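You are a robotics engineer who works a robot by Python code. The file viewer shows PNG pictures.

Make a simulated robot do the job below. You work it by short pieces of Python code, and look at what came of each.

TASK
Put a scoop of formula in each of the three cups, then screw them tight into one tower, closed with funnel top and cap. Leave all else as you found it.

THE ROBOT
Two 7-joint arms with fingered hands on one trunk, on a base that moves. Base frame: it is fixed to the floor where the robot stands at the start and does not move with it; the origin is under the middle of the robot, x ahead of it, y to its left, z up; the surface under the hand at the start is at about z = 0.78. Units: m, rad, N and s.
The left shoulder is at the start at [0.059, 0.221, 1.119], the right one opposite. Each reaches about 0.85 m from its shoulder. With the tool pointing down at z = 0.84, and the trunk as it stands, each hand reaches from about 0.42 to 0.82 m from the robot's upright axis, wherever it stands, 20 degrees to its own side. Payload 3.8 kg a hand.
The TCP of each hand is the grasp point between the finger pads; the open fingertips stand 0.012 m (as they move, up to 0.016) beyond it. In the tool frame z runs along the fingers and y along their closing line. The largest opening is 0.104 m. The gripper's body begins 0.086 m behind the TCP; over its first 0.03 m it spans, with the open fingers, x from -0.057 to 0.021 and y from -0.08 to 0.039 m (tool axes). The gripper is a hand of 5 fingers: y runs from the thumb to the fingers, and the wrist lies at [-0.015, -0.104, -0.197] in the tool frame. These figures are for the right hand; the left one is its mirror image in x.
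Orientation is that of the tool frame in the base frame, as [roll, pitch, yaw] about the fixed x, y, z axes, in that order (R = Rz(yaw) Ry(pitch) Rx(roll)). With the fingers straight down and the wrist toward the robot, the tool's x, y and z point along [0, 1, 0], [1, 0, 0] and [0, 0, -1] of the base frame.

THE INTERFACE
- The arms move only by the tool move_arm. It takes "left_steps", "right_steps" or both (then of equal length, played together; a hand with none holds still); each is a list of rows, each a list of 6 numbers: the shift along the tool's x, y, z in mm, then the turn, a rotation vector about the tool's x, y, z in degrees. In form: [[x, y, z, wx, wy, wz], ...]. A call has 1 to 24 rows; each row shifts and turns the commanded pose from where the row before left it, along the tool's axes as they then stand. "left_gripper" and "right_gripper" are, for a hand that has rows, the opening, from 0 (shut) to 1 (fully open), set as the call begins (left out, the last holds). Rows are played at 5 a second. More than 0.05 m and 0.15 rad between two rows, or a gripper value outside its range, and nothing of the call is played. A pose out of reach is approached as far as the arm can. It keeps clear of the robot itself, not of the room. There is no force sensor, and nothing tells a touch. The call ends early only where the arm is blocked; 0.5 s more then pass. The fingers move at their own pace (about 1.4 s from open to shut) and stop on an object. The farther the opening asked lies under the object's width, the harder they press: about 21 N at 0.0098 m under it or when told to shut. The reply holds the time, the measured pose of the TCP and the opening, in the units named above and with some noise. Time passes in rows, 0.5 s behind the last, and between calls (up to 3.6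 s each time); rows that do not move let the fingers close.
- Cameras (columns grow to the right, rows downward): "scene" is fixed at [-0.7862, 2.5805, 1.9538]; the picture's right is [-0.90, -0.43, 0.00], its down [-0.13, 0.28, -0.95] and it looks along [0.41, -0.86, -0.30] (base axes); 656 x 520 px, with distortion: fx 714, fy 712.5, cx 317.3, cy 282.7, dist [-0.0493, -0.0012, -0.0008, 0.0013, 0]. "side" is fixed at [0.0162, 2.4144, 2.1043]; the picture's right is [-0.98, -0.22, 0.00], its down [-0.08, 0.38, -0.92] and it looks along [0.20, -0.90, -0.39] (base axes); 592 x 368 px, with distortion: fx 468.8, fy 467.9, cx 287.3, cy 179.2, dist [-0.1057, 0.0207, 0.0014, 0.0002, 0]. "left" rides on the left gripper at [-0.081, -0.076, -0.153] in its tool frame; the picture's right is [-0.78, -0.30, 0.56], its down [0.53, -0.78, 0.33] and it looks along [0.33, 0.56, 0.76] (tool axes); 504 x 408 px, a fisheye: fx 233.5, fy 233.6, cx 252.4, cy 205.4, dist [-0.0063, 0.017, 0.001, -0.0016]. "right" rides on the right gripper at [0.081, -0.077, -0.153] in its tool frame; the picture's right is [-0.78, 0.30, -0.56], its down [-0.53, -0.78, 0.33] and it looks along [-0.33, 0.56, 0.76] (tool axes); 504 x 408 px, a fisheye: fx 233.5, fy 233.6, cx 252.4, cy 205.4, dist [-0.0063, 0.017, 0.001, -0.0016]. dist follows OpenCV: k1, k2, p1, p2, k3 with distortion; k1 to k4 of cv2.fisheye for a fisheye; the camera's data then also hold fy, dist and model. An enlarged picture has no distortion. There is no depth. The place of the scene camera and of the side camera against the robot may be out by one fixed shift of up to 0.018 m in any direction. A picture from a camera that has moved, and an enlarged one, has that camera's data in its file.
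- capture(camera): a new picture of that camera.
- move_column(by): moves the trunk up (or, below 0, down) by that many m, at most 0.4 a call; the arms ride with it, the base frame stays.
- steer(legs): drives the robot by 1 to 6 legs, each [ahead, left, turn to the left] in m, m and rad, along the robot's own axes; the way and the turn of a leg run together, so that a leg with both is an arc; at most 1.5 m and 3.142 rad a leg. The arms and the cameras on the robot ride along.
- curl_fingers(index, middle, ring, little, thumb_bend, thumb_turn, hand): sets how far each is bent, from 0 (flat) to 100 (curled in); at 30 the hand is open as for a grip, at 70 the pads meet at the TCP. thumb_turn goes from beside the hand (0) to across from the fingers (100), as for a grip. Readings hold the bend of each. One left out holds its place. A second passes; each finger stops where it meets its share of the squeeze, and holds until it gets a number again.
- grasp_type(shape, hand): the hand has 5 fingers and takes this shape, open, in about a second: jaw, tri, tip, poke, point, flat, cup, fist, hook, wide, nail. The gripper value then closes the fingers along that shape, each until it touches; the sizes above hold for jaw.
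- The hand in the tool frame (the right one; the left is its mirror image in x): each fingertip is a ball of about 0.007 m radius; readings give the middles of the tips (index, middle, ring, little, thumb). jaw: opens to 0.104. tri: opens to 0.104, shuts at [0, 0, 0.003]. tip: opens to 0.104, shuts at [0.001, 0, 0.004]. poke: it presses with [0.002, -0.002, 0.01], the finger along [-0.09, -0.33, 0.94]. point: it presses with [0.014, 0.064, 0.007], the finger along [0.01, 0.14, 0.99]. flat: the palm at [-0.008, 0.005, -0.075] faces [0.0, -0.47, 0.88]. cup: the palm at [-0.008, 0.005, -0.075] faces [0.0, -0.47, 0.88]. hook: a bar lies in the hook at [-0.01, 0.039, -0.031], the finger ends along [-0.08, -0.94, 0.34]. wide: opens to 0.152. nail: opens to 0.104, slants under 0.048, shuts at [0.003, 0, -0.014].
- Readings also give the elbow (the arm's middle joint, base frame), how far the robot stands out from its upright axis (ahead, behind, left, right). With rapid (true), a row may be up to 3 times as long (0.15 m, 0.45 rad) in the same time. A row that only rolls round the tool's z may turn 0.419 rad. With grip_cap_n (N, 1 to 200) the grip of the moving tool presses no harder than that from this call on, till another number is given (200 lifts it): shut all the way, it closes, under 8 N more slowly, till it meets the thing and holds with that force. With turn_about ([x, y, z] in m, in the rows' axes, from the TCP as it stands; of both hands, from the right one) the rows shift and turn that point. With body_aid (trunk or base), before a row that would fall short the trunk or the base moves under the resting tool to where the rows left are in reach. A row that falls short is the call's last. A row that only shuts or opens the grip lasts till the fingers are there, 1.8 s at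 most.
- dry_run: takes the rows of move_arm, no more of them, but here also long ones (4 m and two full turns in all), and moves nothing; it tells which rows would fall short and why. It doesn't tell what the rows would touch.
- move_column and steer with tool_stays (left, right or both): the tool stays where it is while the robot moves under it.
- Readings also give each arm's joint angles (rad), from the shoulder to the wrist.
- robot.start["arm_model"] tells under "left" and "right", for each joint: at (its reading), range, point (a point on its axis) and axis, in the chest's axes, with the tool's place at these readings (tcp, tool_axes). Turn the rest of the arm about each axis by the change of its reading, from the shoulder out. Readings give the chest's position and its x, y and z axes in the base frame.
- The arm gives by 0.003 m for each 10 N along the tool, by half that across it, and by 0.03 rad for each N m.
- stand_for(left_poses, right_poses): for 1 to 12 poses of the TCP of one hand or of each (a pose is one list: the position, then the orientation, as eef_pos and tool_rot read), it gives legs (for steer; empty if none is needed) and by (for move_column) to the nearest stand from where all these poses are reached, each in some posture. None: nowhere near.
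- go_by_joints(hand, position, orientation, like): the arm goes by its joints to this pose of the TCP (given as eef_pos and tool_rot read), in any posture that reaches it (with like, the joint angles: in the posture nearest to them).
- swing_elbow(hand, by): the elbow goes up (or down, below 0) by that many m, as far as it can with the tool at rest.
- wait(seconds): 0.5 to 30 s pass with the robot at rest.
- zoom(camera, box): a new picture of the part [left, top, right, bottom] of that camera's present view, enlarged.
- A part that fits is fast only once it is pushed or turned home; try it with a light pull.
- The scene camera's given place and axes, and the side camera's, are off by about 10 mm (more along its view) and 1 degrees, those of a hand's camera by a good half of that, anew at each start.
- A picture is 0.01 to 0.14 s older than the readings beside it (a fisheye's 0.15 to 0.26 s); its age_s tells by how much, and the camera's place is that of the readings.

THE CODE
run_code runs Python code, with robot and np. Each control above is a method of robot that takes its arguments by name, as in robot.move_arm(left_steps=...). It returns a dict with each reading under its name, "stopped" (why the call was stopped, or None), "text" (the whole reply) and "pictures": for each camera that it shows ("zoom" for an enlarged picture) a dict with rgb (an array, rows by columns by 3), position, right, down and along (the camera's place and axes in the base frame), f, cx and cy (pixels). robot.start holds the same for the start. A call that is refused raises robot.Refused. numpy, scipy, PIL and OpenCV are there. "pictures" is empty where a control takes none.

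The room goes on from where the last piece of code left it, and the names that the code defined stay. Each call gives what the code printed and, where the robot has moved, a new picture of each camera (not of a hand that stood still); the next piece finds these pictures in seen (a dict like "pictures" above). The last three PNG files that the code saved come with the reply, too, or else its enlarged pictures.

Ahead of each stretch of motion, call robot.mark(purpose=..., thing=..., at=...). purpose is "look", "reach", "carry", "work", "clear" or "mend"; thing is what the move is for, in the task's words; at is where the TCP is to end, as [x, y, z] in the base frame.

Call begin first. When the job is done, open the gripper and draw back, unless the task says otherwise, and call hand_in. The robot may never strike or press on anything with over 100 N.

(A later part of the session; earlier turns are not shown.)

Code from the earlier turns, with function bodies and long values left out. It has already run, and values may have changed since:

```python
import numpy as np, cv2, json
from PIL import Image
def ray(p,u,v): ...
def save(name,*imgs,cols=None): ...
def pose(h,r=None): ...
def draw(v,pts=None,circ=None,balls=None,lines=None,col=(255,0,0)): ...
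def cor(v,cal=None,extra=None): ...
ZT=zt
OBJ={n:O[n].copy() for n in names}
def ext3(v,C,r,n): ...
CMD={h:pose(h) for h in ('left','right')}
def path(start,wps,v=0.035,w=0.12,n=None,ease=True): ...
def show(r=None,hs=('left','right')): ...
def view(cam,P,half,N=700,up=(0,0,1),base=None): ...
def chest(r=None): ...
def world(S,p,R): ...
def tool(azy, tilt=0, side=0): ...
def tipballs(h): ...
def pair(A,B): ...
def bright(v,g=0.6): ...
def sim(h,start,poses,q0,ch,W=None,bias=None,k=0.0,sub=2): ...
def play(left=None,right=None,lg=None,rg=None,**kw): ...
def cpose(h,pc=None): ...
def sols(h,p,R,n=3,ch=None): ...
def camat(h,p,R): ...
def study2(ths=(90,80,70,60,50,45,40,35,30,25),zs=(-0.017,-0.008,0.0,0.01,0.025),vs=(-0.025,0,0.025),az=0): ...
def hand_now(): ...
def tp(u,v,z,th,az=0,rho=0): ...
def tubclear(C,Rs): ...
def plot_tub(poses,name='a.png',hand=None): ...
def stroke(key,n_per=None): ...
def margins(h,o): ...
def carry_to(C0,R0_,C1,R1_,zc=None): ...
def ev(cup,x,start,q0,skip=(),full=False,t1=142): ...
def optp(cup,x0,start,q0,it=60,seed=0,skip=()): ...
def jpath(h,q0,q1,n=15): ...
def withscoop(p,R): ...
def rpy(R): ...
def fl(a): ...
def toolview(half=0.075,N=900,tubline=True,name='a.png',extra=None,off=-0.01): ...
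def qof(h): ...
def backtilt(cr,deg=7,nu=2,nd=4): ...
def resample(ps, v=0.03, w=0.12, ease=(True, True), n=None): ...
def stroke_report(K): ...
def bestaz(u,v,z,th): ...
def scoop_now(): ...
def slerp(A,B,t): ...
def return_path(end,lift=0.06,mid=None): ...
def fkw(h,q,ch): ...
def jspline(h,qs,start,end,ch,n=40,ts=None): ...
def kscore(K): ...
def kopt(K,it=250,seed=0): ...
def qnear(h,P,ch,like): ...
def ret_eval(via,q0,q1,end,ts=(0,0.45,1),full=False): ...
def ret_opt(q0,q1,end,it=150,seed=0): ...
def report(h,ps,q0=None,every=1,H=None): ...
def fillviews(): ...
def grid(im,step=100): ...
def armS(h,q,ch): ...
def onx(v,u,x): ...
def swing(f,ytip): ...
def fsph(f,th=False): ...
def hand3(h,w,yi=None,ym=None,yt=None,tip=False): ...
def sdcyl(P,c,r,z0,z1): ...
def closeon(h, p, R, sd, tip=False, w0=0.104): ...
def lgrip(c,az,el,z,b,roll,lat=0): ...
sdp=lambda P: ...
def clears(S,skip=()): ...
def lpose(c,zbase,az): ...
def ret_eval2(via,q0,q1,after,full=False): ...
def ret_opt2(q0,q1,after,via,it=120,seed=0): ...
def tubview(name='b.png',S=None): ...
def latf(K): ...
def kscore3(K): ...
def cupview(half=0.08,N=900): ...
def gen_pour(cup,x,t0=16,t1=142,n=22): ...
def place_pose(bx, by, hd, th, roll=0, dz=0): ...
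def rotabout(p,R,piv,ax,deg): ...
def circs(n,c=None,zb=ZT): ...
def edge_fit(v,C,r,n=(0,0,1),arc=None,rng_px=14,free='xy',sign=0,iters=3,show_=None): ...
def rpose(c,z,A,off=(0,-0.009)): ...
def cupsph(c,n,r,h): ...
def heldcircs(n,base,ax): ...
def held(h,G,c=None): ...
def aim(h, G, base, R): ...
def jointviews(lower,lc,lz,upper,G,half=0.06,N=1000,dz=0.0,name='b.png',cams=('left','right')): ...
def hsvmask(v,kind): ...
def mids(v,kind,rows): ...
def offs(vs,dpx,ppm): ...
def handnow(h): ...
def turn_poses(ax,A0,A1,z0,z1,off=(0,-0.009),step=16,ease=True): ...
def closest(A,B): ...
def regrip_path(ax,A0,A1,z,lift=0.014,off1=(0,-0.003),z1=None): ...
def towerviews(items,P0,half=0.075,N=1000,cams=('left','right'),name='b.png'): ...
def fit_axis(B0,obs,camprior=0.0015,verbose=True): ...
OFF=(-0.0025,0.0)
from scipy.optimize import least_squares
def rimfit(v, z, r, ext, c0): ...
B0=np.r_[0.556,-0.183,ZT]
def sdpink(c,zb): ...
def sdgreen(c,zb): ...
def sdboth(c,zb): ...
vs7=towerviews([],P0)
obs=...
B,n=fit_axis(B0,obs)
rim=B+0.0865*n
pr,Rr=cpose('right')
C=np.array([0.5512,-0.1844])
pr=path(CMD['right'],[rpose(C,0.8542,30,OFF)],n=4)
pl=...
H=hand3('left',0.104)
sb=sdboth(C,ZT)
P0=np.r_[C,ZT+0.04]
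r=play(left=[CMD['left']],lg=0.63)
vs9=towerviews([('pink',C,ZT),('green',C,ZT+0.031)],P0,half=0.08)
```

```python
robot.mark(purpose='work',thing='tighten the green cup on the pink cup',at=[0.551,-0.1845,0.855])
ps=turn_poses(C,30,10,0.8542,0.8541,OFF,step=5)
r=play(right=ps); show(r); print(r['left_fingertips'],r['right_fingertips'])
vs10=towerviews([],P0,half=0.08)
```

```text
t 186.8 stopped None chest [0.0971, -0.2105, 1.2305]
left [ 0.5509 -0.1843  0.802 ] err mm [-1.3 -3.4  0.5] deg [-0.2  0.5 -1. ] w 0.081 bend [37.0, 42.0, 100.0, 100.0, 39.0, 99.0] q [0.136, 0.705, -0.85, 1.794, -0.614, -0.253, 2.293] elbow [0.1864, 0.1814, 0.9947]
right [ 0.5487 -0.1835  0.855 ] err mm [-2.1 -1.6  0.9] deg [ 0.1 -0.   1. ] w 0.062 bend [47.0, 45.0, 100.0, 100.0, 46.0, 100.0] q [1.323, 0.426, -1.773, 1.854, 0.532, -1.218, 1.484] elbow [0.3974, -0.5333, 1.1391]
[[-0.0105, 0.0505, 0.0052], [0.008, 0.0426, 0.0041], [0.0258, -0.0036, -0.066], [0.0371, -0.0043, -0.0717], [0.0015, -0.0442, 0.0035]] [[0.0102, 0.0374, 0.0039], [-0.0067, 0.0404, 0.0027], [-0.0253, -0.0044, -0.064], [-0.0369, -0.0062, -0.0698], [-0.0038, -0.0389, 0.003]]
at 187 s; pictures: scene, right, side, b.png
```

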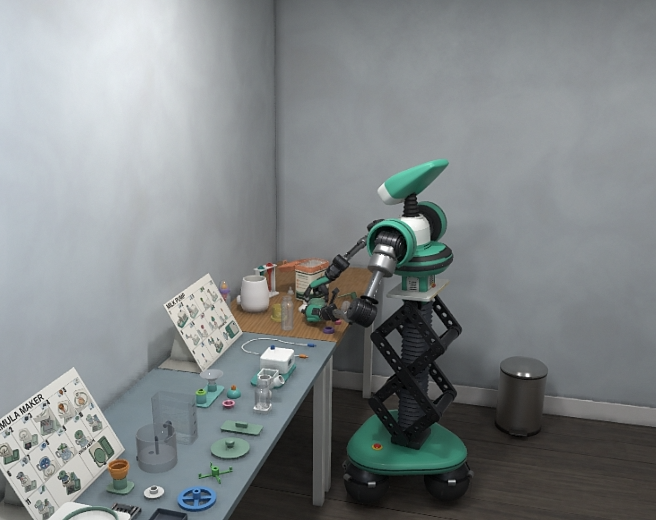

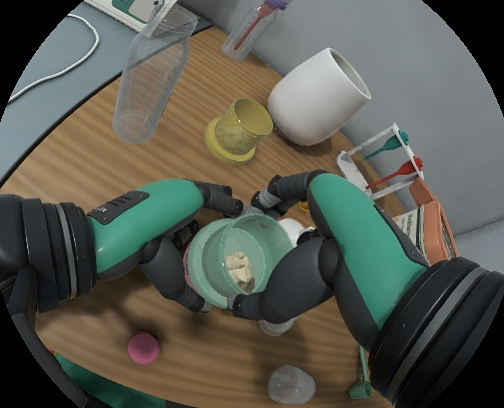

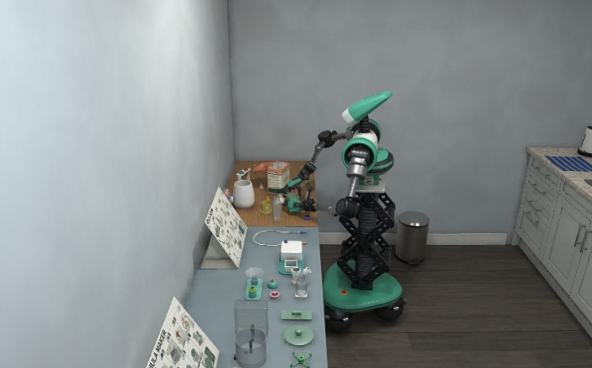

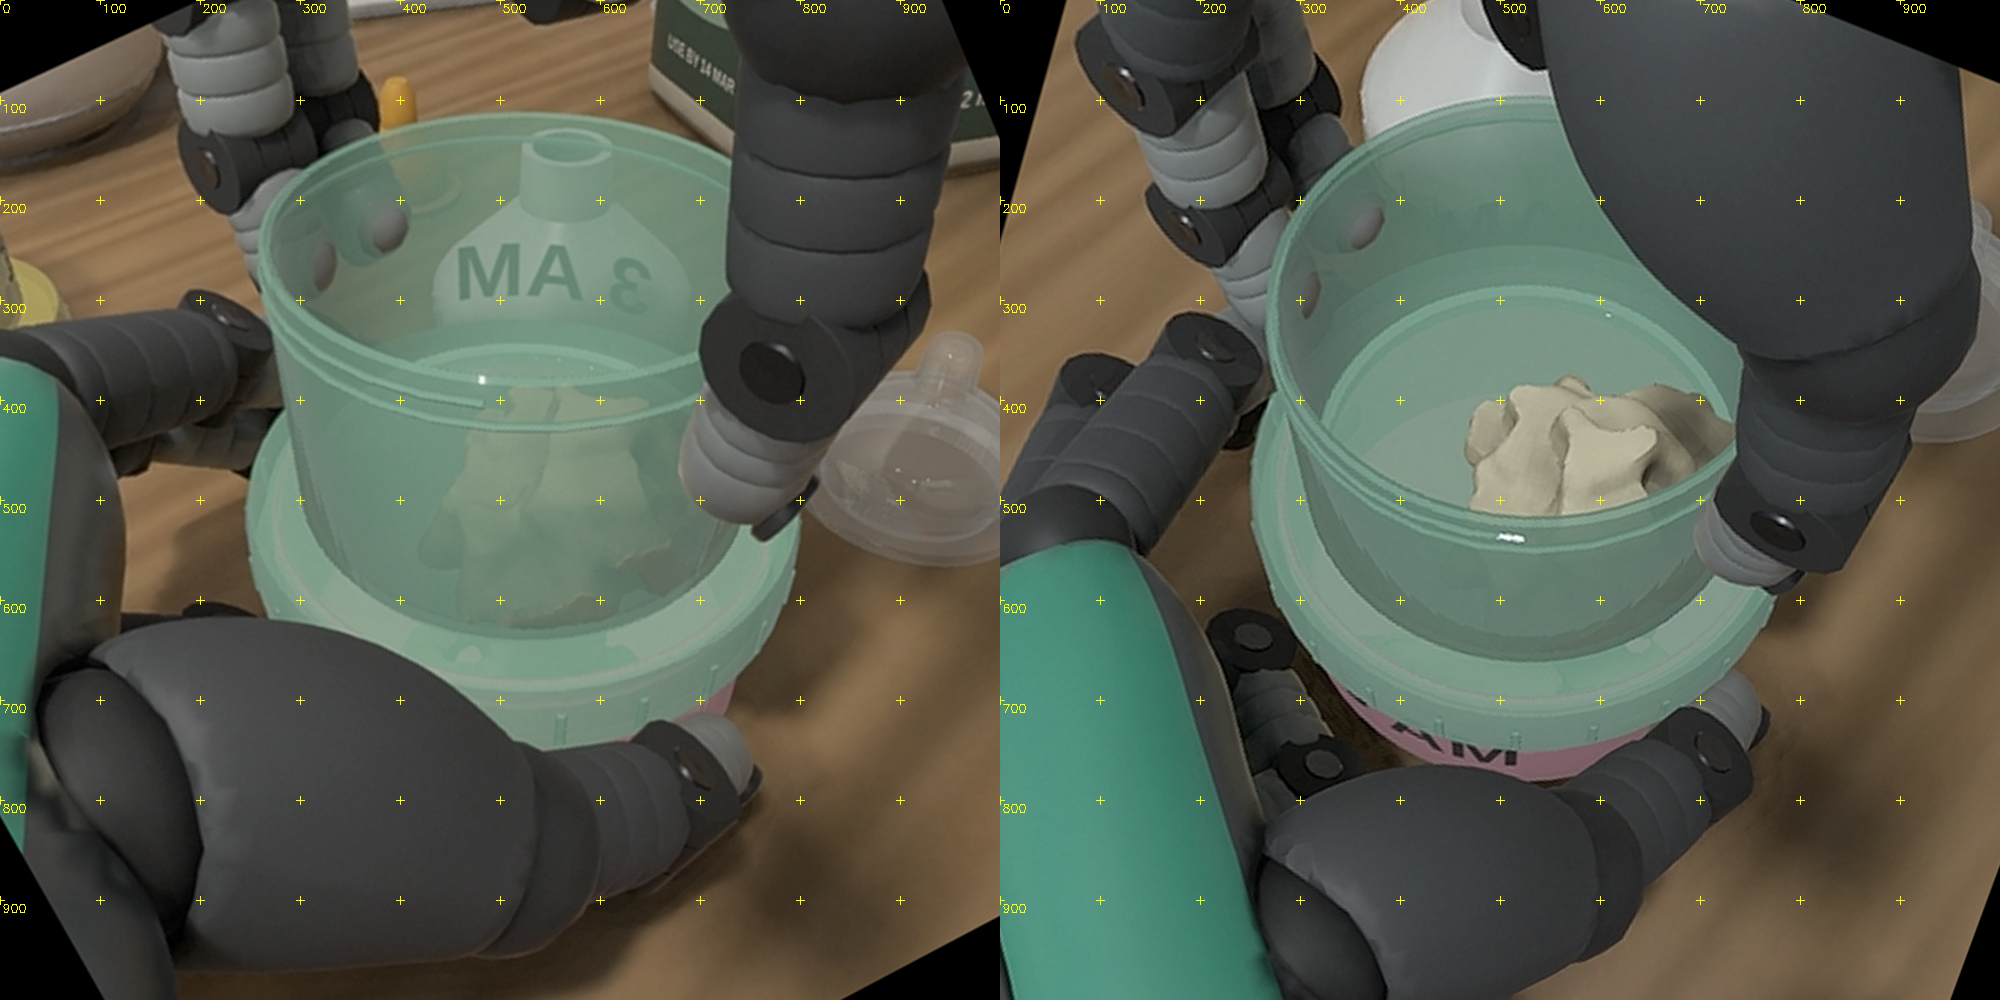

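```python
ps=turn_poses(C,10,-6,0.8541,0.8541,OFF,step=5)
r=play(right=ps); show(r); print(r['left_fingertips'],r['right_fingertips'])
vs11=towerviews([],P0,half=0.08)
```

```text
t 188.4 stopped None chest [0.0977, -0.2106, 1.2304]
left [ 0.5488 -0.1835  0.8019] err mm [-3.4 -2.6  0.4] deg [-0.1  0.  -0.7] w 0.0799 bend [37.0, 42.0, 100.0, 100.0, 40.0, 98.0] q [0.119, 0.693, -0.834, 1.796, -0.637, -0.253, 2.295] elbow [0.1807, 0.1802, 0.9905]
right [ 0.5523 -0.1816  0.8564] err mm [0.8 0.3 2.3] deg [ 0.  -0.3  0.6] w 0.0579 bend [49.0, 44.0, 100.0, 100.0, 50.0, 97.0] q [1.286, 0.332, -1.737, 1.794, 0.524, -1.442, 1.71] elbow [0.4002, -0.5044, 1.1265]
[[-0.0092, 0.0491, 0.0055], [0.0083, 0.0434, 0.0057], [0.0258, -0.0036, -0.066], [0.0371, -0.0043, -0.0717], [-0.0021, -0.0435, 0.0041]] [[0.0081, 0.0344, 0.0039], [-0.0082, 0.0396, 0.0042], [-0.0253, -0.0044, -0.064], [-0.0369, -0.0062, -0.0698], [0.005, -0.0344, 0.0031]]
at 189 s; pictures: scene, right, side, b.png
```

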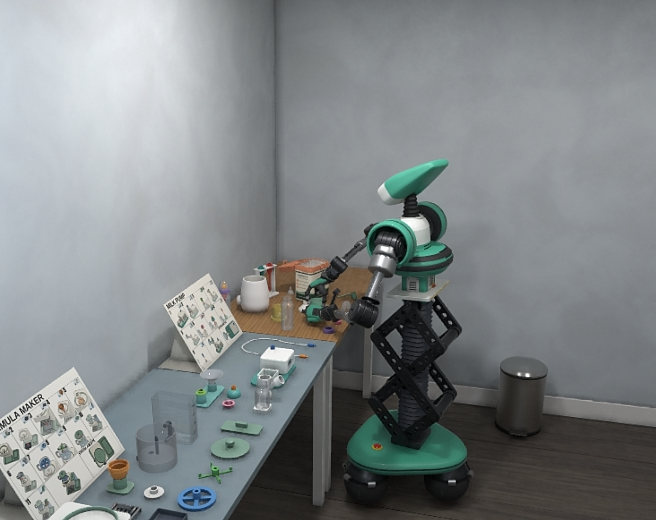

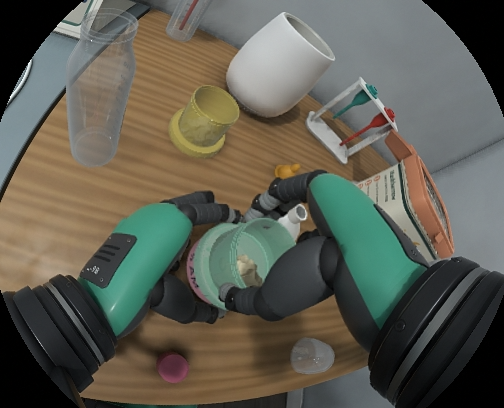

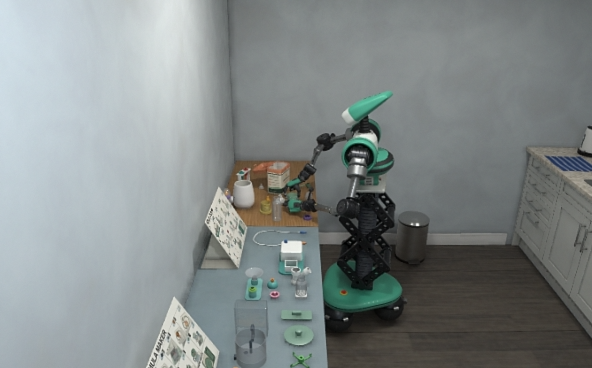

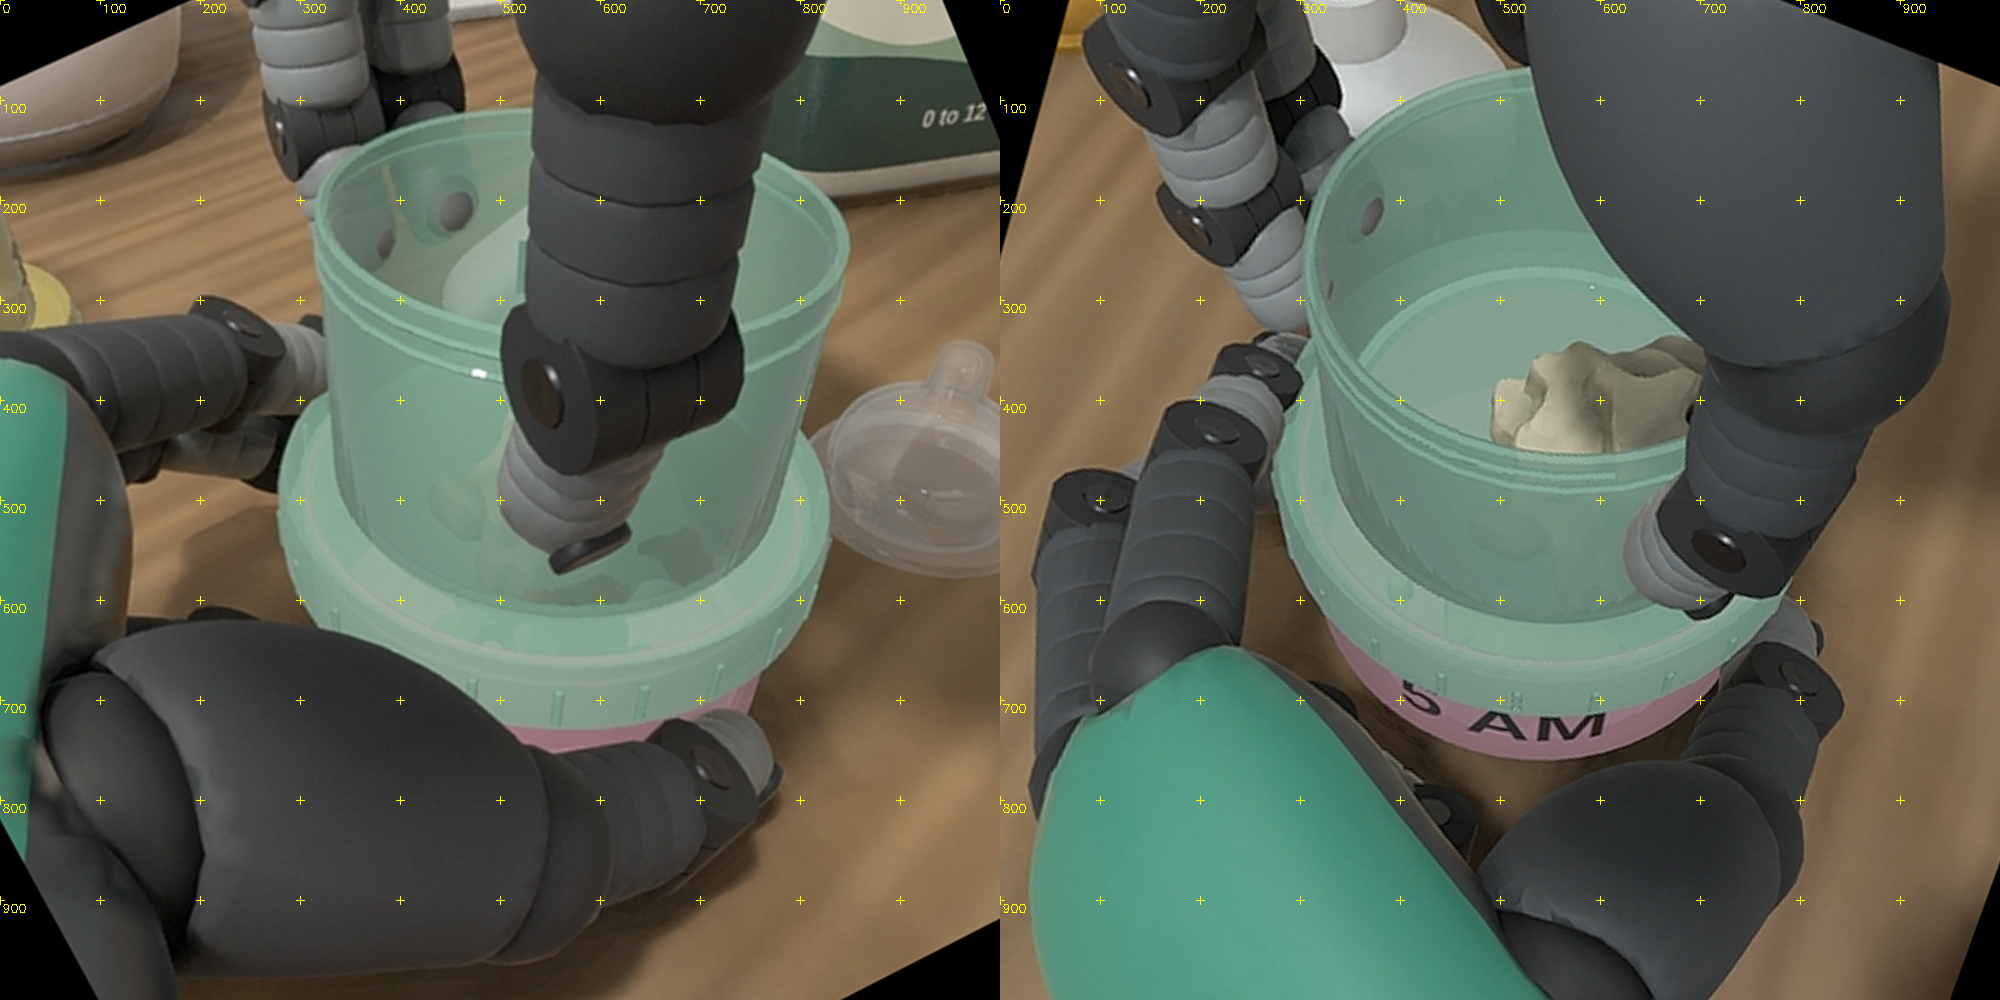

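```python
def azim(v,u,w,B,n,r,far=False):
    c=cor(v); o=np.array(c['position'])-B; d=ray(c,u,w); o2=o-(o@n)*n; d2=d-(d@n)*n
    a,b,cc=d2@d2,2*o2@d2,o2@o2-r*r; t=(-b+(1 if far else -1)*np.sqrt(max(b*b-4*a*cc,0)))/(2*a); P=o+t*d; e1=np.array([1.,0,0])-n[0]*n; e1/=np.linalg.norm(e1); e2=np.cross(n,e1)
    return round(float(np.degrees(np.arctan2(P@e2,P@e1))%360),1),round(float(P@n)*1e3,1)
def fit1(v,rim,sk,skb,pb,B0):
    return fit_axis(B0,[(v,0.0865,0.0356,rim),(v,0.043,0.044,sk),(v,0.031,0.044,[None,None,None,skb]),(v,0,0.0381,[None,None,None,pb])],camprior=1e-5)
def crop(v,x0,y0,x1,y1,k=3):
    im=cv2.resize(bright(v,0.8)['rgb'][y0:y1,x0:x1],None,fx=k,fy=k,interpolation=cv2.INTER_CUBIC).copy()
    for x in range((x0//50+1)*50,x1,50):
        for y in range((y0//50+1)*50,y1,50):
            cv2.drawMarker(im,((x-x0)*k,(y-y0)*k),(255,255,0),cv2.MARKER_CROSS,8,1); cv2.putText(im,f'{x},{y}',((x-x0)*k+3,(y-y0)*k-3),0,0.35,(255,255,0),1)
    return im
ims=[crop(vs7[0],250,740,650,940,2),crop(vs9[1],300,640,700,840,2),crop(vs10[1],300,640,700,840,2),crop(vs11[1],330,620,730,820,2)]
Image.fromarray(np.vstack([np.hstack(ims[:2]),np.hstack(ims[2:])])).save('b.png')
```

```text
at 189 s; pictures: b.png
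```

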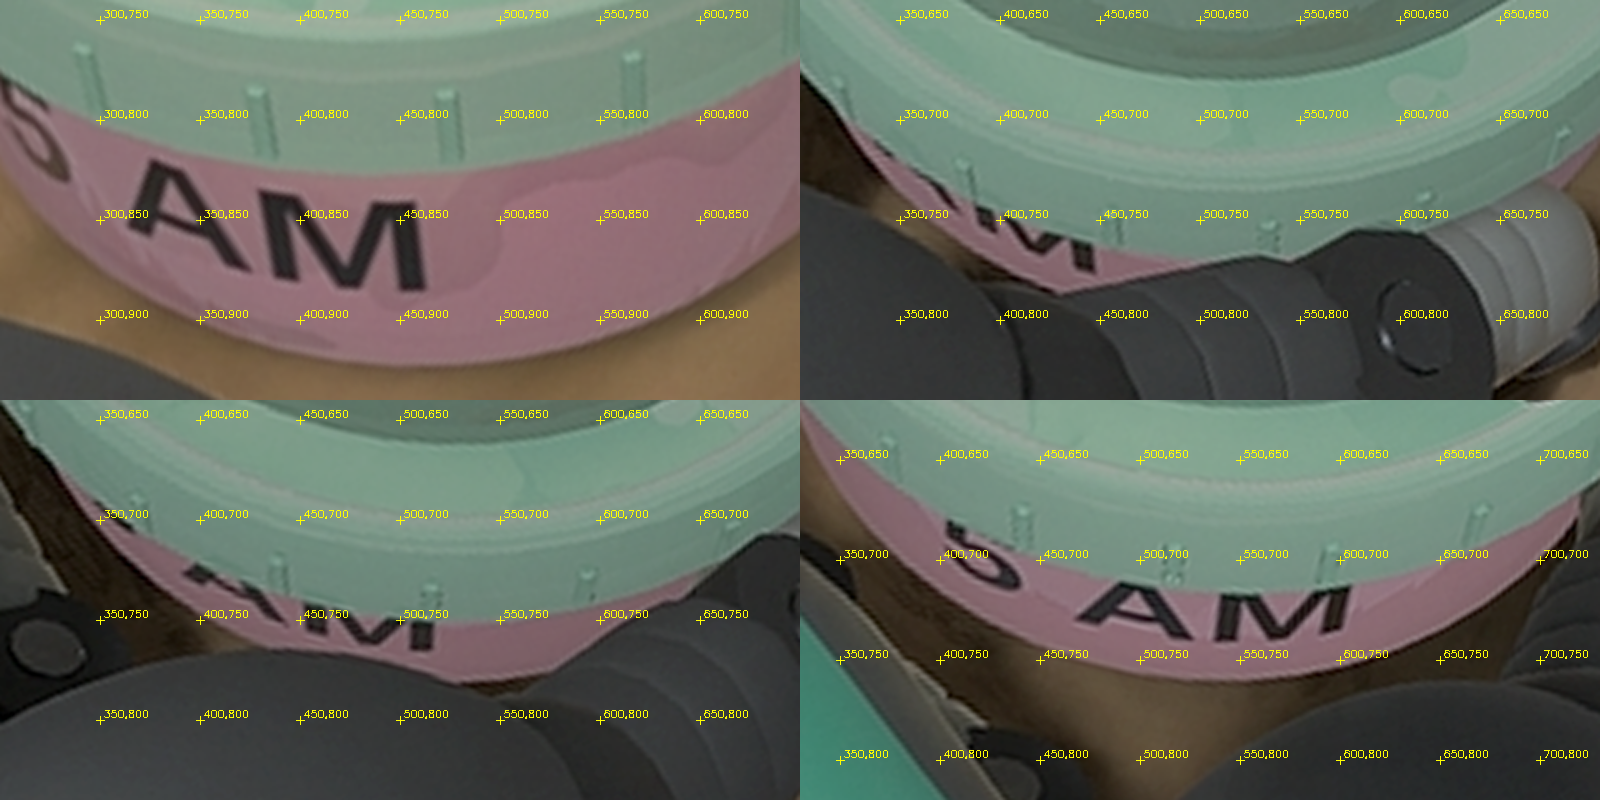

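```python
Bq=np.r_[C,ZT]
sets=[('vs7',vs7[0],[139,None,130,424],[150,765,None,None],826,923,(477,819),(383,817),(463,885)),
('vs9',vs9[1],[250,None,110,535],[237,None,None,None],771,None,(460,761),(385,733),(448,776)),
('vs10',vs10[1],[266,None,95,521],[251,None,None,None],752,782,(516,746),(440,735),(516,765)),
('vs11',vs11[1],[303,None,None,463],[273,None,None,None],716,761,(592,710),(516,711),(600,733))]
for nm,v,rim,sk,skb,pb,r1,r2,m in sets:
    B_,n_=fit1(v,rim,sk,skb,pb,Bq); a1,a2,am=azim(v,*r1,B_,n_,0.0445),azim(v,*r2,B_,n_,0.0445),azim(v,*m,B_,n_,0.0388)
    print(nm,'rib',a1,a2,'M',am,'rib-M',round(a1[0]-am[0],1))
```

```text
res [-0.1  0.5  0.1 -0.5  0.6 -0.2 -0.2] cam [0. 0. 0.]
base [ 0.5517 -0.1827  0.7836] lean deg [-2.1  4.8]
vs7 rib (148.2, 32.7) (133.2, 32.6) M (143.9, 10.3) rib-M 4.3
res [ 0.  0.  0. -0. -0.] cam [-0. -0.  0.]
base [ 0.5507 -0.1869  0.7811] lean deg [ 1.4 -0.8]
vs9 rib (150.6, 34.2) (135.5, 35.8) M (145.1, 10.6) rib-M 5.5
res [ 0.  -0.   0.1 -0.  -0.2  0.1] cam [ 0. -0.  0.]
base [ 0.552  -0.1904  0.781 ] lean deg [ 0.3 -0.6]
vs10 rib (140.5, 34.6) (125.6, 33.7) M (140.6, 10.5) rib-M -0.1
res [-0.  -0.  -0.   0.1 -0.1] cam [ 0. -0. -0.]
base [ 0.5515 -0.1946  0.7779] lean deg [ 0.6 -4.2]
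vs11 rib (135.2, 33.3) (120.2, 33.3) M (142.1, 10.2) rib-M -6.9
at 189 s; pictures: none, as the robot has not moved
```

```python
ch=chest()
Y=np.array(OBJ['yellow'][:2]); p0,R0=CMD['right']
def LH(): return world(handnow('left'),*pose('left'))
wps=[(p0+[0,-0.002,0.022],tool(-6)),(p0+[0.008,0,0.045],tool(0)),(np.r_[0.63,-0.145,0.912],tool(32)),rpose(Y,0.878,70,OFF)]
ps=[CMD['right']]+path(CMD['right'],wps,v=0.03,w=0.14)
o=sim('right',None,ps,qof('right'),ch); H=hand3('right',0.0884); L=LH(); sb=sdboth(np.array([0.551,-0.188]),ZT)
for a,oo,m in zip(ps,o,margins('right',o)):
    W=world(H,*a); print(np.round(a[0],3),clears(W),'L',round(pair(W,L)*1e3),'tower',round((sb(W[:,:3])-W[:,3]).min()*1e3),np.round(oo[:7],2),round(m.min(),2))
ps2=path(ps[-1],[rpose(Y,0.834,70,OFF),rpose(Y,0.89,85,OFF),rpose([0.62,-0.15],0.94,115,OFF),rpose(C,0.925,150,OFF)],v=0.03,w=0.14)+turn_poses(C,150,-38,0.915,0.912,OFF)
o2=sim('right',None,ps2,o[-1,:7],ch); print(np.round(o2[:,:7],2)[::2],np.round(margins('right',o2).min(1),2),o2[:,-1].max())
```

```text
[ 0.551 -0.182  0.854] [('funnel', 57), ('table', 64), ('cap', 70)] L 13 tower 10 [ 1.28  0.32 -1.74  1.78  0.53 -1.44  1.72] 0.56
[ 0.551 -0.183  0.865] [('funnel', 64), ('table', 75), ('cap', 79)] L 23 tower 10 [ 1.3   0.33 -1.72  1.81  0.54 -1.46  1.71] 0.55
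[ 0.554 -0.183  0.888] [('funnel', 82), ('teat1', 96), ('yellow', 96)] L 41 tower 19 [ 1.33  0.36 -1.7   1.85  0.58 -1.46  1.65] 0.55
[ 0.565 -0.18   0.902] [('yellow', 91), ('funnel', 94), ('teat1', 108)] L 52 tower 29 [ 1.37  0.38 -1.69  1.84  0.62 -1.37  1.53] 0.64
[ 0.58  -0.173  0.907] [('yellow', 80), ('funnel', 104), ('teat1', 109)] L 60 tower 33 [ 1.4   0.39 -1.68  1.8   0.67 -1.25  1.38] 0.71
[ 0.597 -0.164  0.91 ] [('yellow', 70), ('bottle', 97), ('teat1', 112)] L 60 tower 36 [ 1.41  0.38 -1.68  1.73  0.73 -1.14  1.23] 0.78
[ 0.615 -0.154  0.911] [('yellow', 63), ('bottle', 87), ('warmer', 111)] L 59 tower 38 [ 1.43  0.36 -1.68  1.64  0.81 -1.02  1.05] 0.76
[ 0.631 -0.145  0.912] [('yellow', 59), ('bottle', 79), ('warmer', 101)] L 59 tower 39 [ 1.44  0.33 -1.68  1.54  0.92 -0.92  0.85] 0.73
[ 0.646 -0.136  0.91 ] [('yellow', 58), ('bottle', 74), ('warmer', 94)] L 60 tower 42 [ 1.45  0.29 -1.68  1.43  1.05 -0.83  0.62] 0.69
[ 0.66  -0.128  0.906] [('yellow', 53), ('bottle', 72), ('warmer', 82)] L 62 tower 51 [ 1.44  0.24 -1.67  1.3   1.22 -0.76  0.34] 0.64
[ 0.674 -0.12   0.899] [('yellow', 47), ('warmer', 67), ('bottle', 70)] L 67 tower 62 [ 1.42  0.17 -1.64  1.14  1.4  -0.74  0.03] 0.58
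[ 0.688 -0.112  0.891] [('yellow', 38), ('warmer', 55), ('bottle', 71)] L 75 tower 77 [ 1.37  0.08 -1.58  0.93  1.57 -0.77 -0.32] 0.48
[ 0.698 -0.106  0.883] [('yellow', 33), ('warmer', 48), ('bottle', 72)] L 83 tower 91 [ 1.34 -0.03 -1.51  0.7   1.69 -0.83 -0.61] 0.35
[ 0.704 -0.103  0.878] [('yellow', 32), ('warmer', 46), ('bottle', 73)] L 88 tower 98 [ 1.33 -0.12 -1.47  0.53  1.74 -0.87 -0.78] 0.18
[[ 1.3  -0.17 -1.45  0.42  1.76 -0.86 -0.86]
 [ 1.44 -0.26 -2.34  0.03  2.85 -0.77 -1.16]
 [ 1.44 -0.35 -2.24  0.07  2.83 -1.15 -1.38]
 [ 1.49 -0.4  -2.34  0.03  2.86 -1.38 -1.52]
 [ 1.58 -0.4  -2.29  0.03  2.86 -2.01 -1.7 ]
 [ 1.51 -0.4  -2.57  0.03  2.86 -2.01 -2.03]
 [ 1.46 -0.4  -2.57  0.03  2.86 -2.01 -2.22]
 [ 1.44 -0.4  -2.57  0.03  2.86 -2.01 -2.17]
 [ 1.48 -0.4  -2.57  0.03  2.86 -2.01 -1.71]
 [ 2.97 -0.4  -2.57  0.03  2.86 -2.01 -3.  ]
 [-1.15 -0.4  -2.57  0.03  2.86 -2.01  0.58]
 [-1.15 -0.4  -2.57  0.03  2.86 -2.01  0.44]
 [-1.15 -0.4  -2.57  0.03  2.86 -2.01  0.3 ]
 [-1.15 -0.4  -2.57  0.03  2.86 -2.01  0.18]] [ 0.07 -0.15 -0.32 -0.32 -0.28 -0.28 -0.32 -0.32 -0.32 -0.32 -0.32 -0.32 -0.32 -0.32 -0.32 -0.32 -0.32 -0.32 -0.32 -0.32 -0.32 -0.32 -0.32 -0.32 -0.32 -0.32
 -0.32] 0.9367006665286353
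at 189 s; pictures: none, as the robot has not moved
```

```python
Z0=(0,0)
for AY in (10,25):
    wps=[(p0+[0,-0.002,0.022],tool(-6)),(p0+[0.010,0.002,0.043],tool(-3)),(np.r_[0.63,-0.145,0.908],tool(AY/2)),rpose(Y,0.874,AY,Z0)]
    ps=[CMD['right']]+path(CMD['right'],wps,v=0.03,w=0.14)
    ps2=path(ps[-1],[rpose(Y,0.834,AY,Z0)])
    ps3=path(ps2[-1],[rpose(Y+[-0.004,-0.002],0.875,AY+8,Z0),rpose([0.66,-0.13],0.93,45,Z0),rpose([0.59,-0.168],0.94,78,Z0),rpose(C,0.927,100,Z0)],v=0.03,w=0.14)
    al=ps+ps2+ps3+turn_poses(C,100,-38,0.915,0.912,Z0,step=20)+turn_poses(C,-38,145,0.925,0.925,Z0,step=20)
    o=sim('right',None,al,qof('right'),ch); print('AY',AY)
    for a,oo,m in list(zip(al,o,margins('right',o)))[::2]:
        W=world(H,*a); print(np.round(a[0],3),clears(W)[:2],'L',round(pair(W,L)*1e3),'tower',round((sb(W[:,:3])-W[:,3]).min()*1e3),np.round(oo[:7],2),round(m.min(),2))
```

```text
AY 10
[ 0.551 -0.182  0.854] [('funnel', 57), ('table', 64)] L 13 tower 10 [ 1.28  0.32 -1.74  1.78  0.53 -1.44  1.72] 0.56
[ 0.553 -0.183  0.885] [('funnel', 80), ('teat1', 94)] L 39 tower 18 [ 1.33  0.35 -1.7   1.84  0.58 -1.47  1.68] 0.53
[ 0.591 -0.166  0.905] [('yellow', 72), ('funnel', 100)] L 48 tower 31 [ 1.38  0.3  -1.66  1.71  0.65 -1.37  1.51] 0.64
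[ 0.639 -0.14   0.907] [('yellow', 55), ('warmer', 83)] L 44 tower 39 [ 1.39  0.2  -1.64  1.47  0.71 -1.23  1.34] 0.6
[ 0.681 -0.117  0.892] [('yellow', 39), ('warmer', 45)] L 54 tower 64 [ 1.37  0.06 -1.64  1.18  0.76 -1.09  1.18] 0.46
[ 0.706 -0.104  0.874] [('yellow', 29), ('warmer', 29)] L 61 tower 86 [ 1.35 -0.06 -1.63  0.94  0.79 -0.98  1.06] 0.34
[ 0.706 -0.104  0.854] [('yellow', 16), ('warmer', 29)] L 50 tower 82 [ 1.31 -0.08 -1.65  0.89  0.78 -0.94  1.06] 0.32
[ 0.706 -0.104  0.834] [('yellow', 14), ('warmer', 29)] L 44 tower 77 [ 1.28 -0.11 -1.66  0.82  0.77 -0.9   1.06] 0.29
[ 0.703 -0.105  0.869] [('yellow', 23), ('warmer', 35)] L 55 tower 79 [ 1.34 -0.02 -1.64  0.97  0.83 -0.91  0.95] 0.38
[ 0.686 -0.115  0.909] [('yellow', 56), ('warmer', 57)] L 71 tower 72 [ 1.4   0.13 -1.6   1.18  0.99 -0.88  0.67] 0.53
[ 0.658 -0.131  0.931] [('bottle', 75), ('yellow', 78)] L 83 tower 68 [ 1.42  0.27 -1.57  1.35  1.17 -0.85  0.35] 0.67
[ 0.627 -0.149  0.937] [('bottle', 61), ('yellow', 86)] L 93 tower 65 [ 1.41  0.38 -1.55  1.46  1.37 -0.84  0.  ] 0.78
[ 0.594 -0.166  0.94 ] [('bottle', 67), ('yellow', 106)] L 67 tower 67 [ 1.39  0.46 -1.51  1.54  1.56 -0.89 -0.35] 0.86
[ 0.566 -0.179  0.935] [('bottle', 79), ('teat1', 110)] L 51 tower 62 [ 1.35  0.49 -1.48  1.55  1.71 -0.99 -0.68] 0.89
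[ 0.551 -0.184  0.927] [('bottle', 93), ('teat1', 100)] L 45 tower 54 [ 1.33  0.49 -1.47  1.54  1.78 -1.05 -0.86] 0.89
[ 0.551 -0.184  0.914] [('bottle', 87), ('teat1', 89)] L 33 tower 42 [ 1.38  0.59 -1.6   1.76  1.39 -0.8  -0.1 ] 0.75
[ 0.551 -0.184  0.914] [('teat1', 101), ('bottle', 104)] L 49 tower 41 [ 1.38  0.55 -1.66  1.94  0.75 -1.05  1.01] 0.58
[ 0.551 -0.184  0.913] [('funnel', 99), ('teat1', 109)] L 59 tower 39 [ 1.3   0.35 -1.6   1.87  0.58 -1.58  1.65] 0.43
[ 0.551 -0.184  0.912] [('teat1', 92), ('funnel', 96)] L 47 tower 38 [ 1.23  0.16 -1.53  1.67  0.6  -1.92  2.03] 0.09
[ 0.551 -0.184  0.925] [('funnel', 108), ('teat1', 116)] L 56 tower 51 [ 1.31  0.33 -1.57  1.87  0.6  -1.65  1.7 ] 0.36
[ 0.551 -0.184  0.925] [('bottle', 109), ('teat1', 114)] L 62 tower 51 [ 1.37  0.53 -1.62  1.96  0.71 -1.16  1.13] 0.55
[ 0.551 -0.184  0.925] [('bottle', 91), ('teat1', 101)] L 45 tower 52 [ 1.47  0.6  -1.69  1.84  1.24 -0.77  0.23] 0.68
[ 0.551 -0.184  0.925] [('bottle', 92), ('teat1', 98)] L 43 tower 52 [ 1.46  0.5  -1.65  1.56  1.9  -0.93 -0.86] 0.9
[ 0.551 -0.184  0.925] [('teat1', 107), ('bottle', 107)] L 48 tower 52 [ 1.44  0.27 -1.59  1.19  2.07 -1.38 -1.55] 0.62
AY 25
[ 0.551 -0.182  0.854] [('funnel', 57), ('table', 64)] L 13 tower 10 [ 1.28  0.32 -1.74  1.78  0.53 -1.44  1.72] 0.56
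[ 0.553 -0.183  0.885] [('funnel', 80), ('teat1', 94)] L 39 tower 18 [ 1.33  0.35 -1.7   1.84  0.58 -1.47  1.68] 0.53
[ 0.591 -0.166  0.905] [('yellow', 71), ('funnel', 103)] L 50 tower 31 [ 1.38  0.32 -1.67  1.73  0.66 -1.32  1.46] 0.69
[ 0.639 -0.14   0.907] [('yellow', 55), ('warmer', 84)] L 47 tower 37 [ 1.4   0.24 -1.65  1.49  0.75 -1.12  1.2 ] 0.64
[ 0.681 -0.117  0.892] [('yellow', 39), ('warmer', 52)] L 53 tower 60 [ 1.39  0.11 -1.65  1.2   0.86 -0.95  0.94] 0.51
[ 0.706 -0.104  0.874] [('yellow', 29), ('warmer', 39)] L 62 tower 82 [ 1.36 -0.   -1.64  0.96  0.95 -0.83  0.74] 0.4
[ 0.706 -0.104  0.854] [('yellow', 16), ('warmer', 34)] L 51 tower 78 [ 1.32 -0.02 -1.65  0.91  0.94 -0.79  0.73] 0.38
[ 0.706 -0.104  0.834] [('yellow', 14), ('warmer', 34)] L 45 tower 73 [ 1.29 -0.05 -1.66  0.85  0.93 -0.75  0.72] 0.35
[ 0.703 -0.105  0.868] [('yellow', 22), ('warmer', 38)] L 58 tower 77 [ 1.34  0.02 -1.63  0.96  1.03 -0.77  0.57] 0.42
[ 0.676 -0.121  0.919] [('yellow', 66), ('warmer', 71)] L 77 tower 71 [ 1.42  0.19 -1.59  1.23  1.13 -0.84  0.44] 0.59
[ 0.642 -0.14   0.934] [('bottle', 65), ('yellow', 82)] L 87 tower 65 [ 1.43  0.33 -1.57  1.42  1.27 -0.83  0.19] 0.73
[ 0.609 -0.158  0.939] [('bottle', 63), ('yellow', 95)] L 80 tower 66 [ 1.41  0.43 -1.54  1.51  1.47 -0.85 -0.17] 0.83
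[ 0.58  -0.173  0.939] [('bottle', 71), ('teat1', 116)] L 58 tower 66 [ 1.38  0.48 -1.51  1.55  1.65 -0.93 -0.52] 0.88
[ 0.556 -0.183  0.93 ] [('bottle', 88), ('teat1', 104)] L 47 tower 57 [ 1.34  0.49 -1.48  1.55  1.77 -1.03 -0.8 ] 0.89
[ 0.551 -0.184  0.915] [('teat1', 88), ('bottle', 88)] L 33 tower 43 [ 1.33  0.53 -1.52  1.61  1.69 -0.94 -0.67] 0.91
[ 0.551 -0.184  0.914] [('teat1', 93), ('bottle', 95)] L 39 tower 42 [ 1.42  0.6  -1.68  1.88  1.02 -0.82  0.53] 0.64
[ 0.551 -0.184  0.913] [('yellow', 108), ('funnel', 108)] L 56 tower 40 [ 1.35  0.46 -1.64  1.94  0.63 -1.31  1.38] 0.58
[ 0.551 -0.184  0.912] [('funnel', 95), ('teat1', 98)] L 53 tower 38 [ 1.27  0.23 -1.57  1.76  0.6  -1.8   1.91] 0.2
[ 0.551 -0.184  0.925] [('funnel', 106), ('teat1', 107)] L 53 tower 51 [ 1.28  0.21 -1.54  1.75  0.62 -1.85  1.94] 0.15
[ 0.551 -0.184  0.925] [('funnel', 115), ('yellow', 116)] L 67 tower 51 [ 1.35  0.44 -1.61  1.94  0.63 -1.41  1.45] 0.57
[ 0.551 -0.184  0.925] [('bottle', 98), ('teat1', 106)] L 52 tower 52 [ 1.43  0.59 -1.66  1.92  0.91 -0.92  0.75] 0.59
[ 0.551 -0.184  0.925] [('bottle', 87), ('teat1', 98)] L 43 tower 52 [ 1.5   0.57 -1.72  1.71  1.65 -0.76 -0.36] 0.8
[ 0.551 -0.184  0.925] [('teat1', 101), ('bottle', 105)] L 44 tower 52 [ 1.44  0.39 -1.61  1.38  2.03 -1.15 -1.23] 0.79
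[ 0.551 -0.184  0.925] [('bottle', 108), ('funnel', 108)] L 49 tower 52 [ 1.45  0.19 -1.6   1.09  2.08 -1.5  -1.71] 0.51
at 189 s; pictures: none, as the robot has not moved
```

```python
robot.mark(purpose='reach',thing='yellow cup',at=[0.706,-0.104,0.834])
r=play(right=ps,rg=0.82); show(r); print(r['left_fingertips'])
vy=view('right',np.r_[Y,ZT+0.035],0.065,N=1000); vt=view('left',P0,0.08,N=1000)
save('b.png',grid(draw(cor(bright(vt,0.8)),circ=circs('pink',C,ZT)+circs('green',C,ZT+0.031))),grid(draw(cor(bright(vy,0.8)),circ=circs('yellow'))))
```

```text
t 192.2 stopped None chest [0.0982, -0.2108, 1.2309]
left [ 0.5524 -0.1821  0.8024] err mm [ 0.2 -1.2  0.9] deg [-0.1  0.2  0.3] w 0.0779 bend [37.0, 42.0, 100.0, 100.0, 42.0, 99.0] q [0.112, 0.688, -0.826, 1.794, -0.641, -0.262, 2.3] elbow [0.178, 0.176, 0.9907]
right [ 0.7049 -0.1076  0.8752] err mm [-1.1 -3.8  1.2] deg [-0.4 -0.  -0.4] w 0.0872 bend [37.0, 37.0, 95.0, 96.0, 37.0, 98.0] q [1.351, 0.014, -1.623, 0.986, 0.925, -0.85, 0.749] elbow [0.4119, -0.4127, 1.1456]
[[-0.0086, 0.0501, 0.0035], [0.0078, 0.044, 0.0038], [0.0258, -0.0036, -0.066], [0.0371, -0.0043, -0.0717], [-0.0002, -0.0432, 0.0044]]
at 192 s; pictures: scene, right, side, b.png
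```

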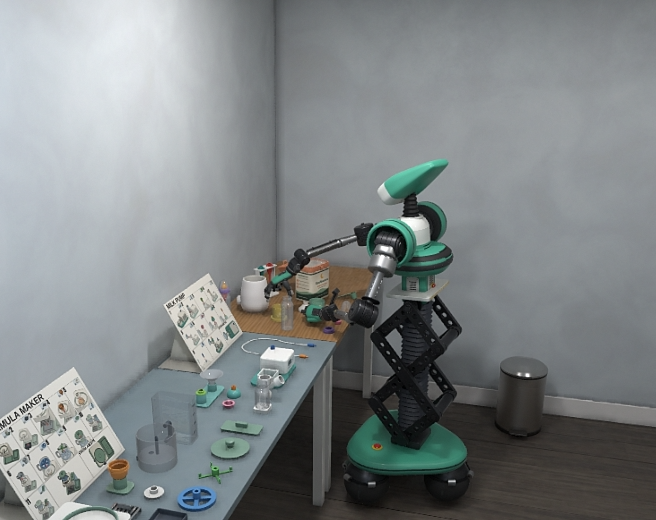

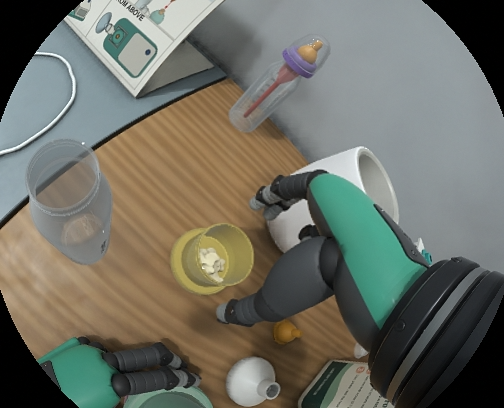

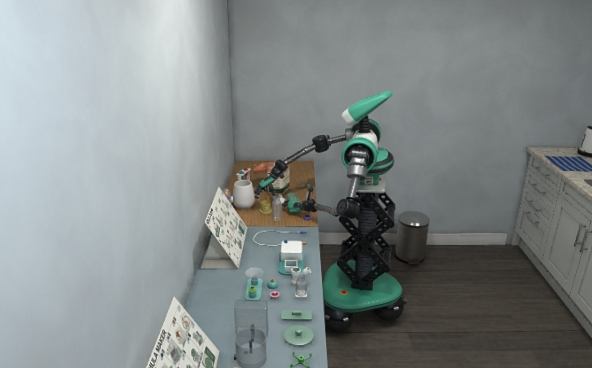

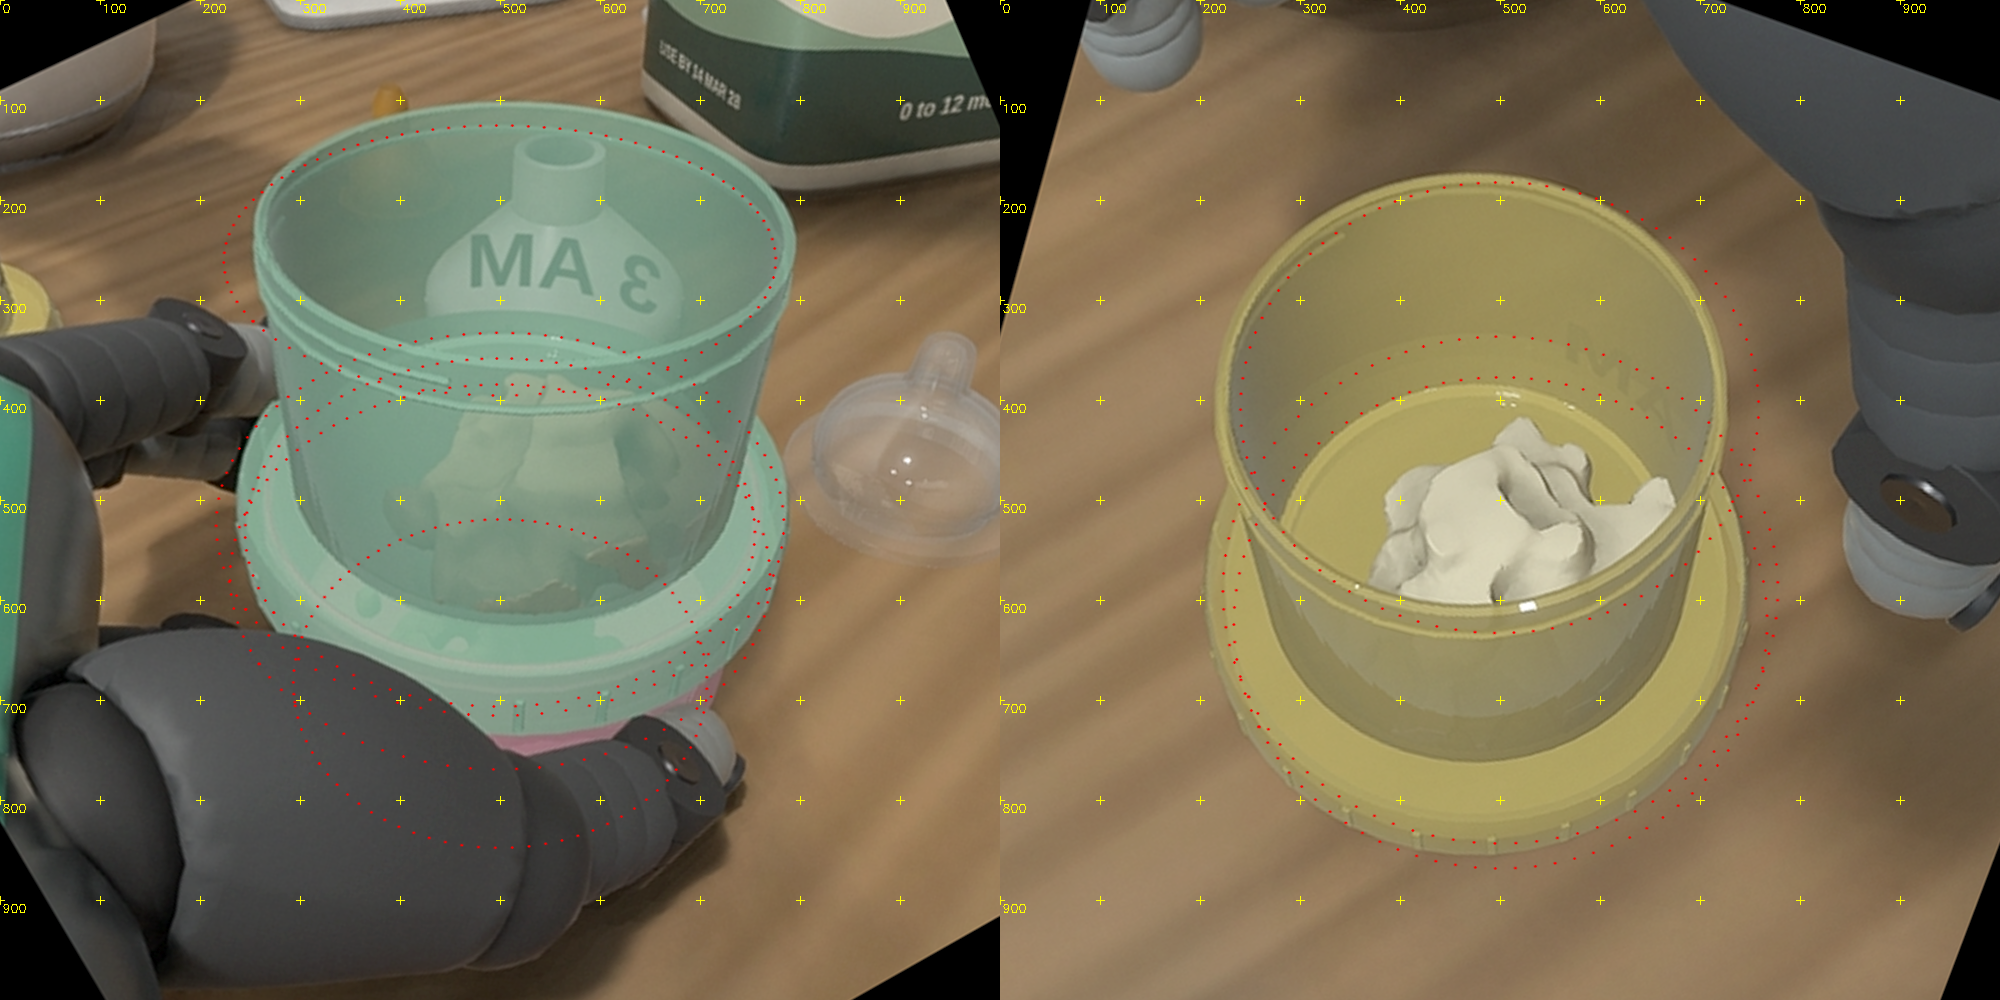

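```python
vyl=view('left',np.r_[Y,ZT+0.035],0.065,N=1000); vtr=view('right',np.r_[0.554,-0.189,ZT+0.06],0.07,N=1000)
save('b.png',grid(draw(cor(bright(vyl,0.8)),circ=circs('yellow'))),grid(draw(cor(bright(vtr,0.8)),circ=circs('green',[0.554,-0.189],ZT+0.031))))
def fitup(obs,c0,dz=False):
    # upright thing: obs (view,z,r,[l,r,t,b])
    def f(x):
        out=[]
        for v,z,r_,val in obs:
            c=cor(v); Cc=np.r_[c0+x[:2],z+(x[2] if dz else 0)]; e=ext3(c,Cc,r_,np.array([0,0,1.])); s=c['f']/np.linalg.norm(Cc-c['position'])*0.001
            out+=[(e[i]-val[i])/s for i in range(4) if val[i] is not None]
        return np.r_[out,x[2]*10]
    s=least_squares(f,np.zeros(3),x_scale=1e-3); print('centre',np.round(c0+s.x[:2],4),'dz',round(s.x[2]*1e3,1),'res mm',np.round(s.fun[:-1],1)); return c0+s.x[:2]
yo=[(vy,ZT+0.0626,0.0302,[215,727,172,614]),(vy,ZT+0.012,0.039,[205,749,None,None]),(vy,ZT,0.039,[None,None,None,855])]
fitup(yo,Y); fitup(yo,Y,True)
to=[(vt,ZT+0.0865,0.0356,[253,796,101,372]),(vt,ZT+0.043,0.044,[236,789,None,None]),(vt,ZT+0.031,0.044,[None,None,None,737])]
fitup(to,C); fitup(to,C,True); fit_axis(np.r_[C,ZT],[(v,z-ZT,r_,e) for v,z,r_,e in to],camprior=1e-5)
```

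```text
centre [ 0.709  -0.1016] dz 0.0 res mm [-0.2  0.2 -0.3  0.3 -0.7  0.6 -0.1]
centre [ 0.7097 -0.1018] dz -1.8 res mm [ 0.1 -0.   0.1  0.3 -0.4  0.3 -0.4]
centre [ 0.5544 -0.1894] dz 0.0 res mm [-0.7 -0.6  1.3 -0.5  0.5  0.8 -0.1]
centre [ 0.554  -0.1891] dz 0.5 res mm [-0.8 -0.4  1.1 -0.7  0.4  1.  -0. ]
res [-0.6  0.7  0.9  0.3 -0.5  0.4 -0.9] cam [ 0. -0.  0.]
base [ 0.556  -0.1885  0.7807] lean deg [-1.8 -0.8]
at 192 s; pictures: b.png
```

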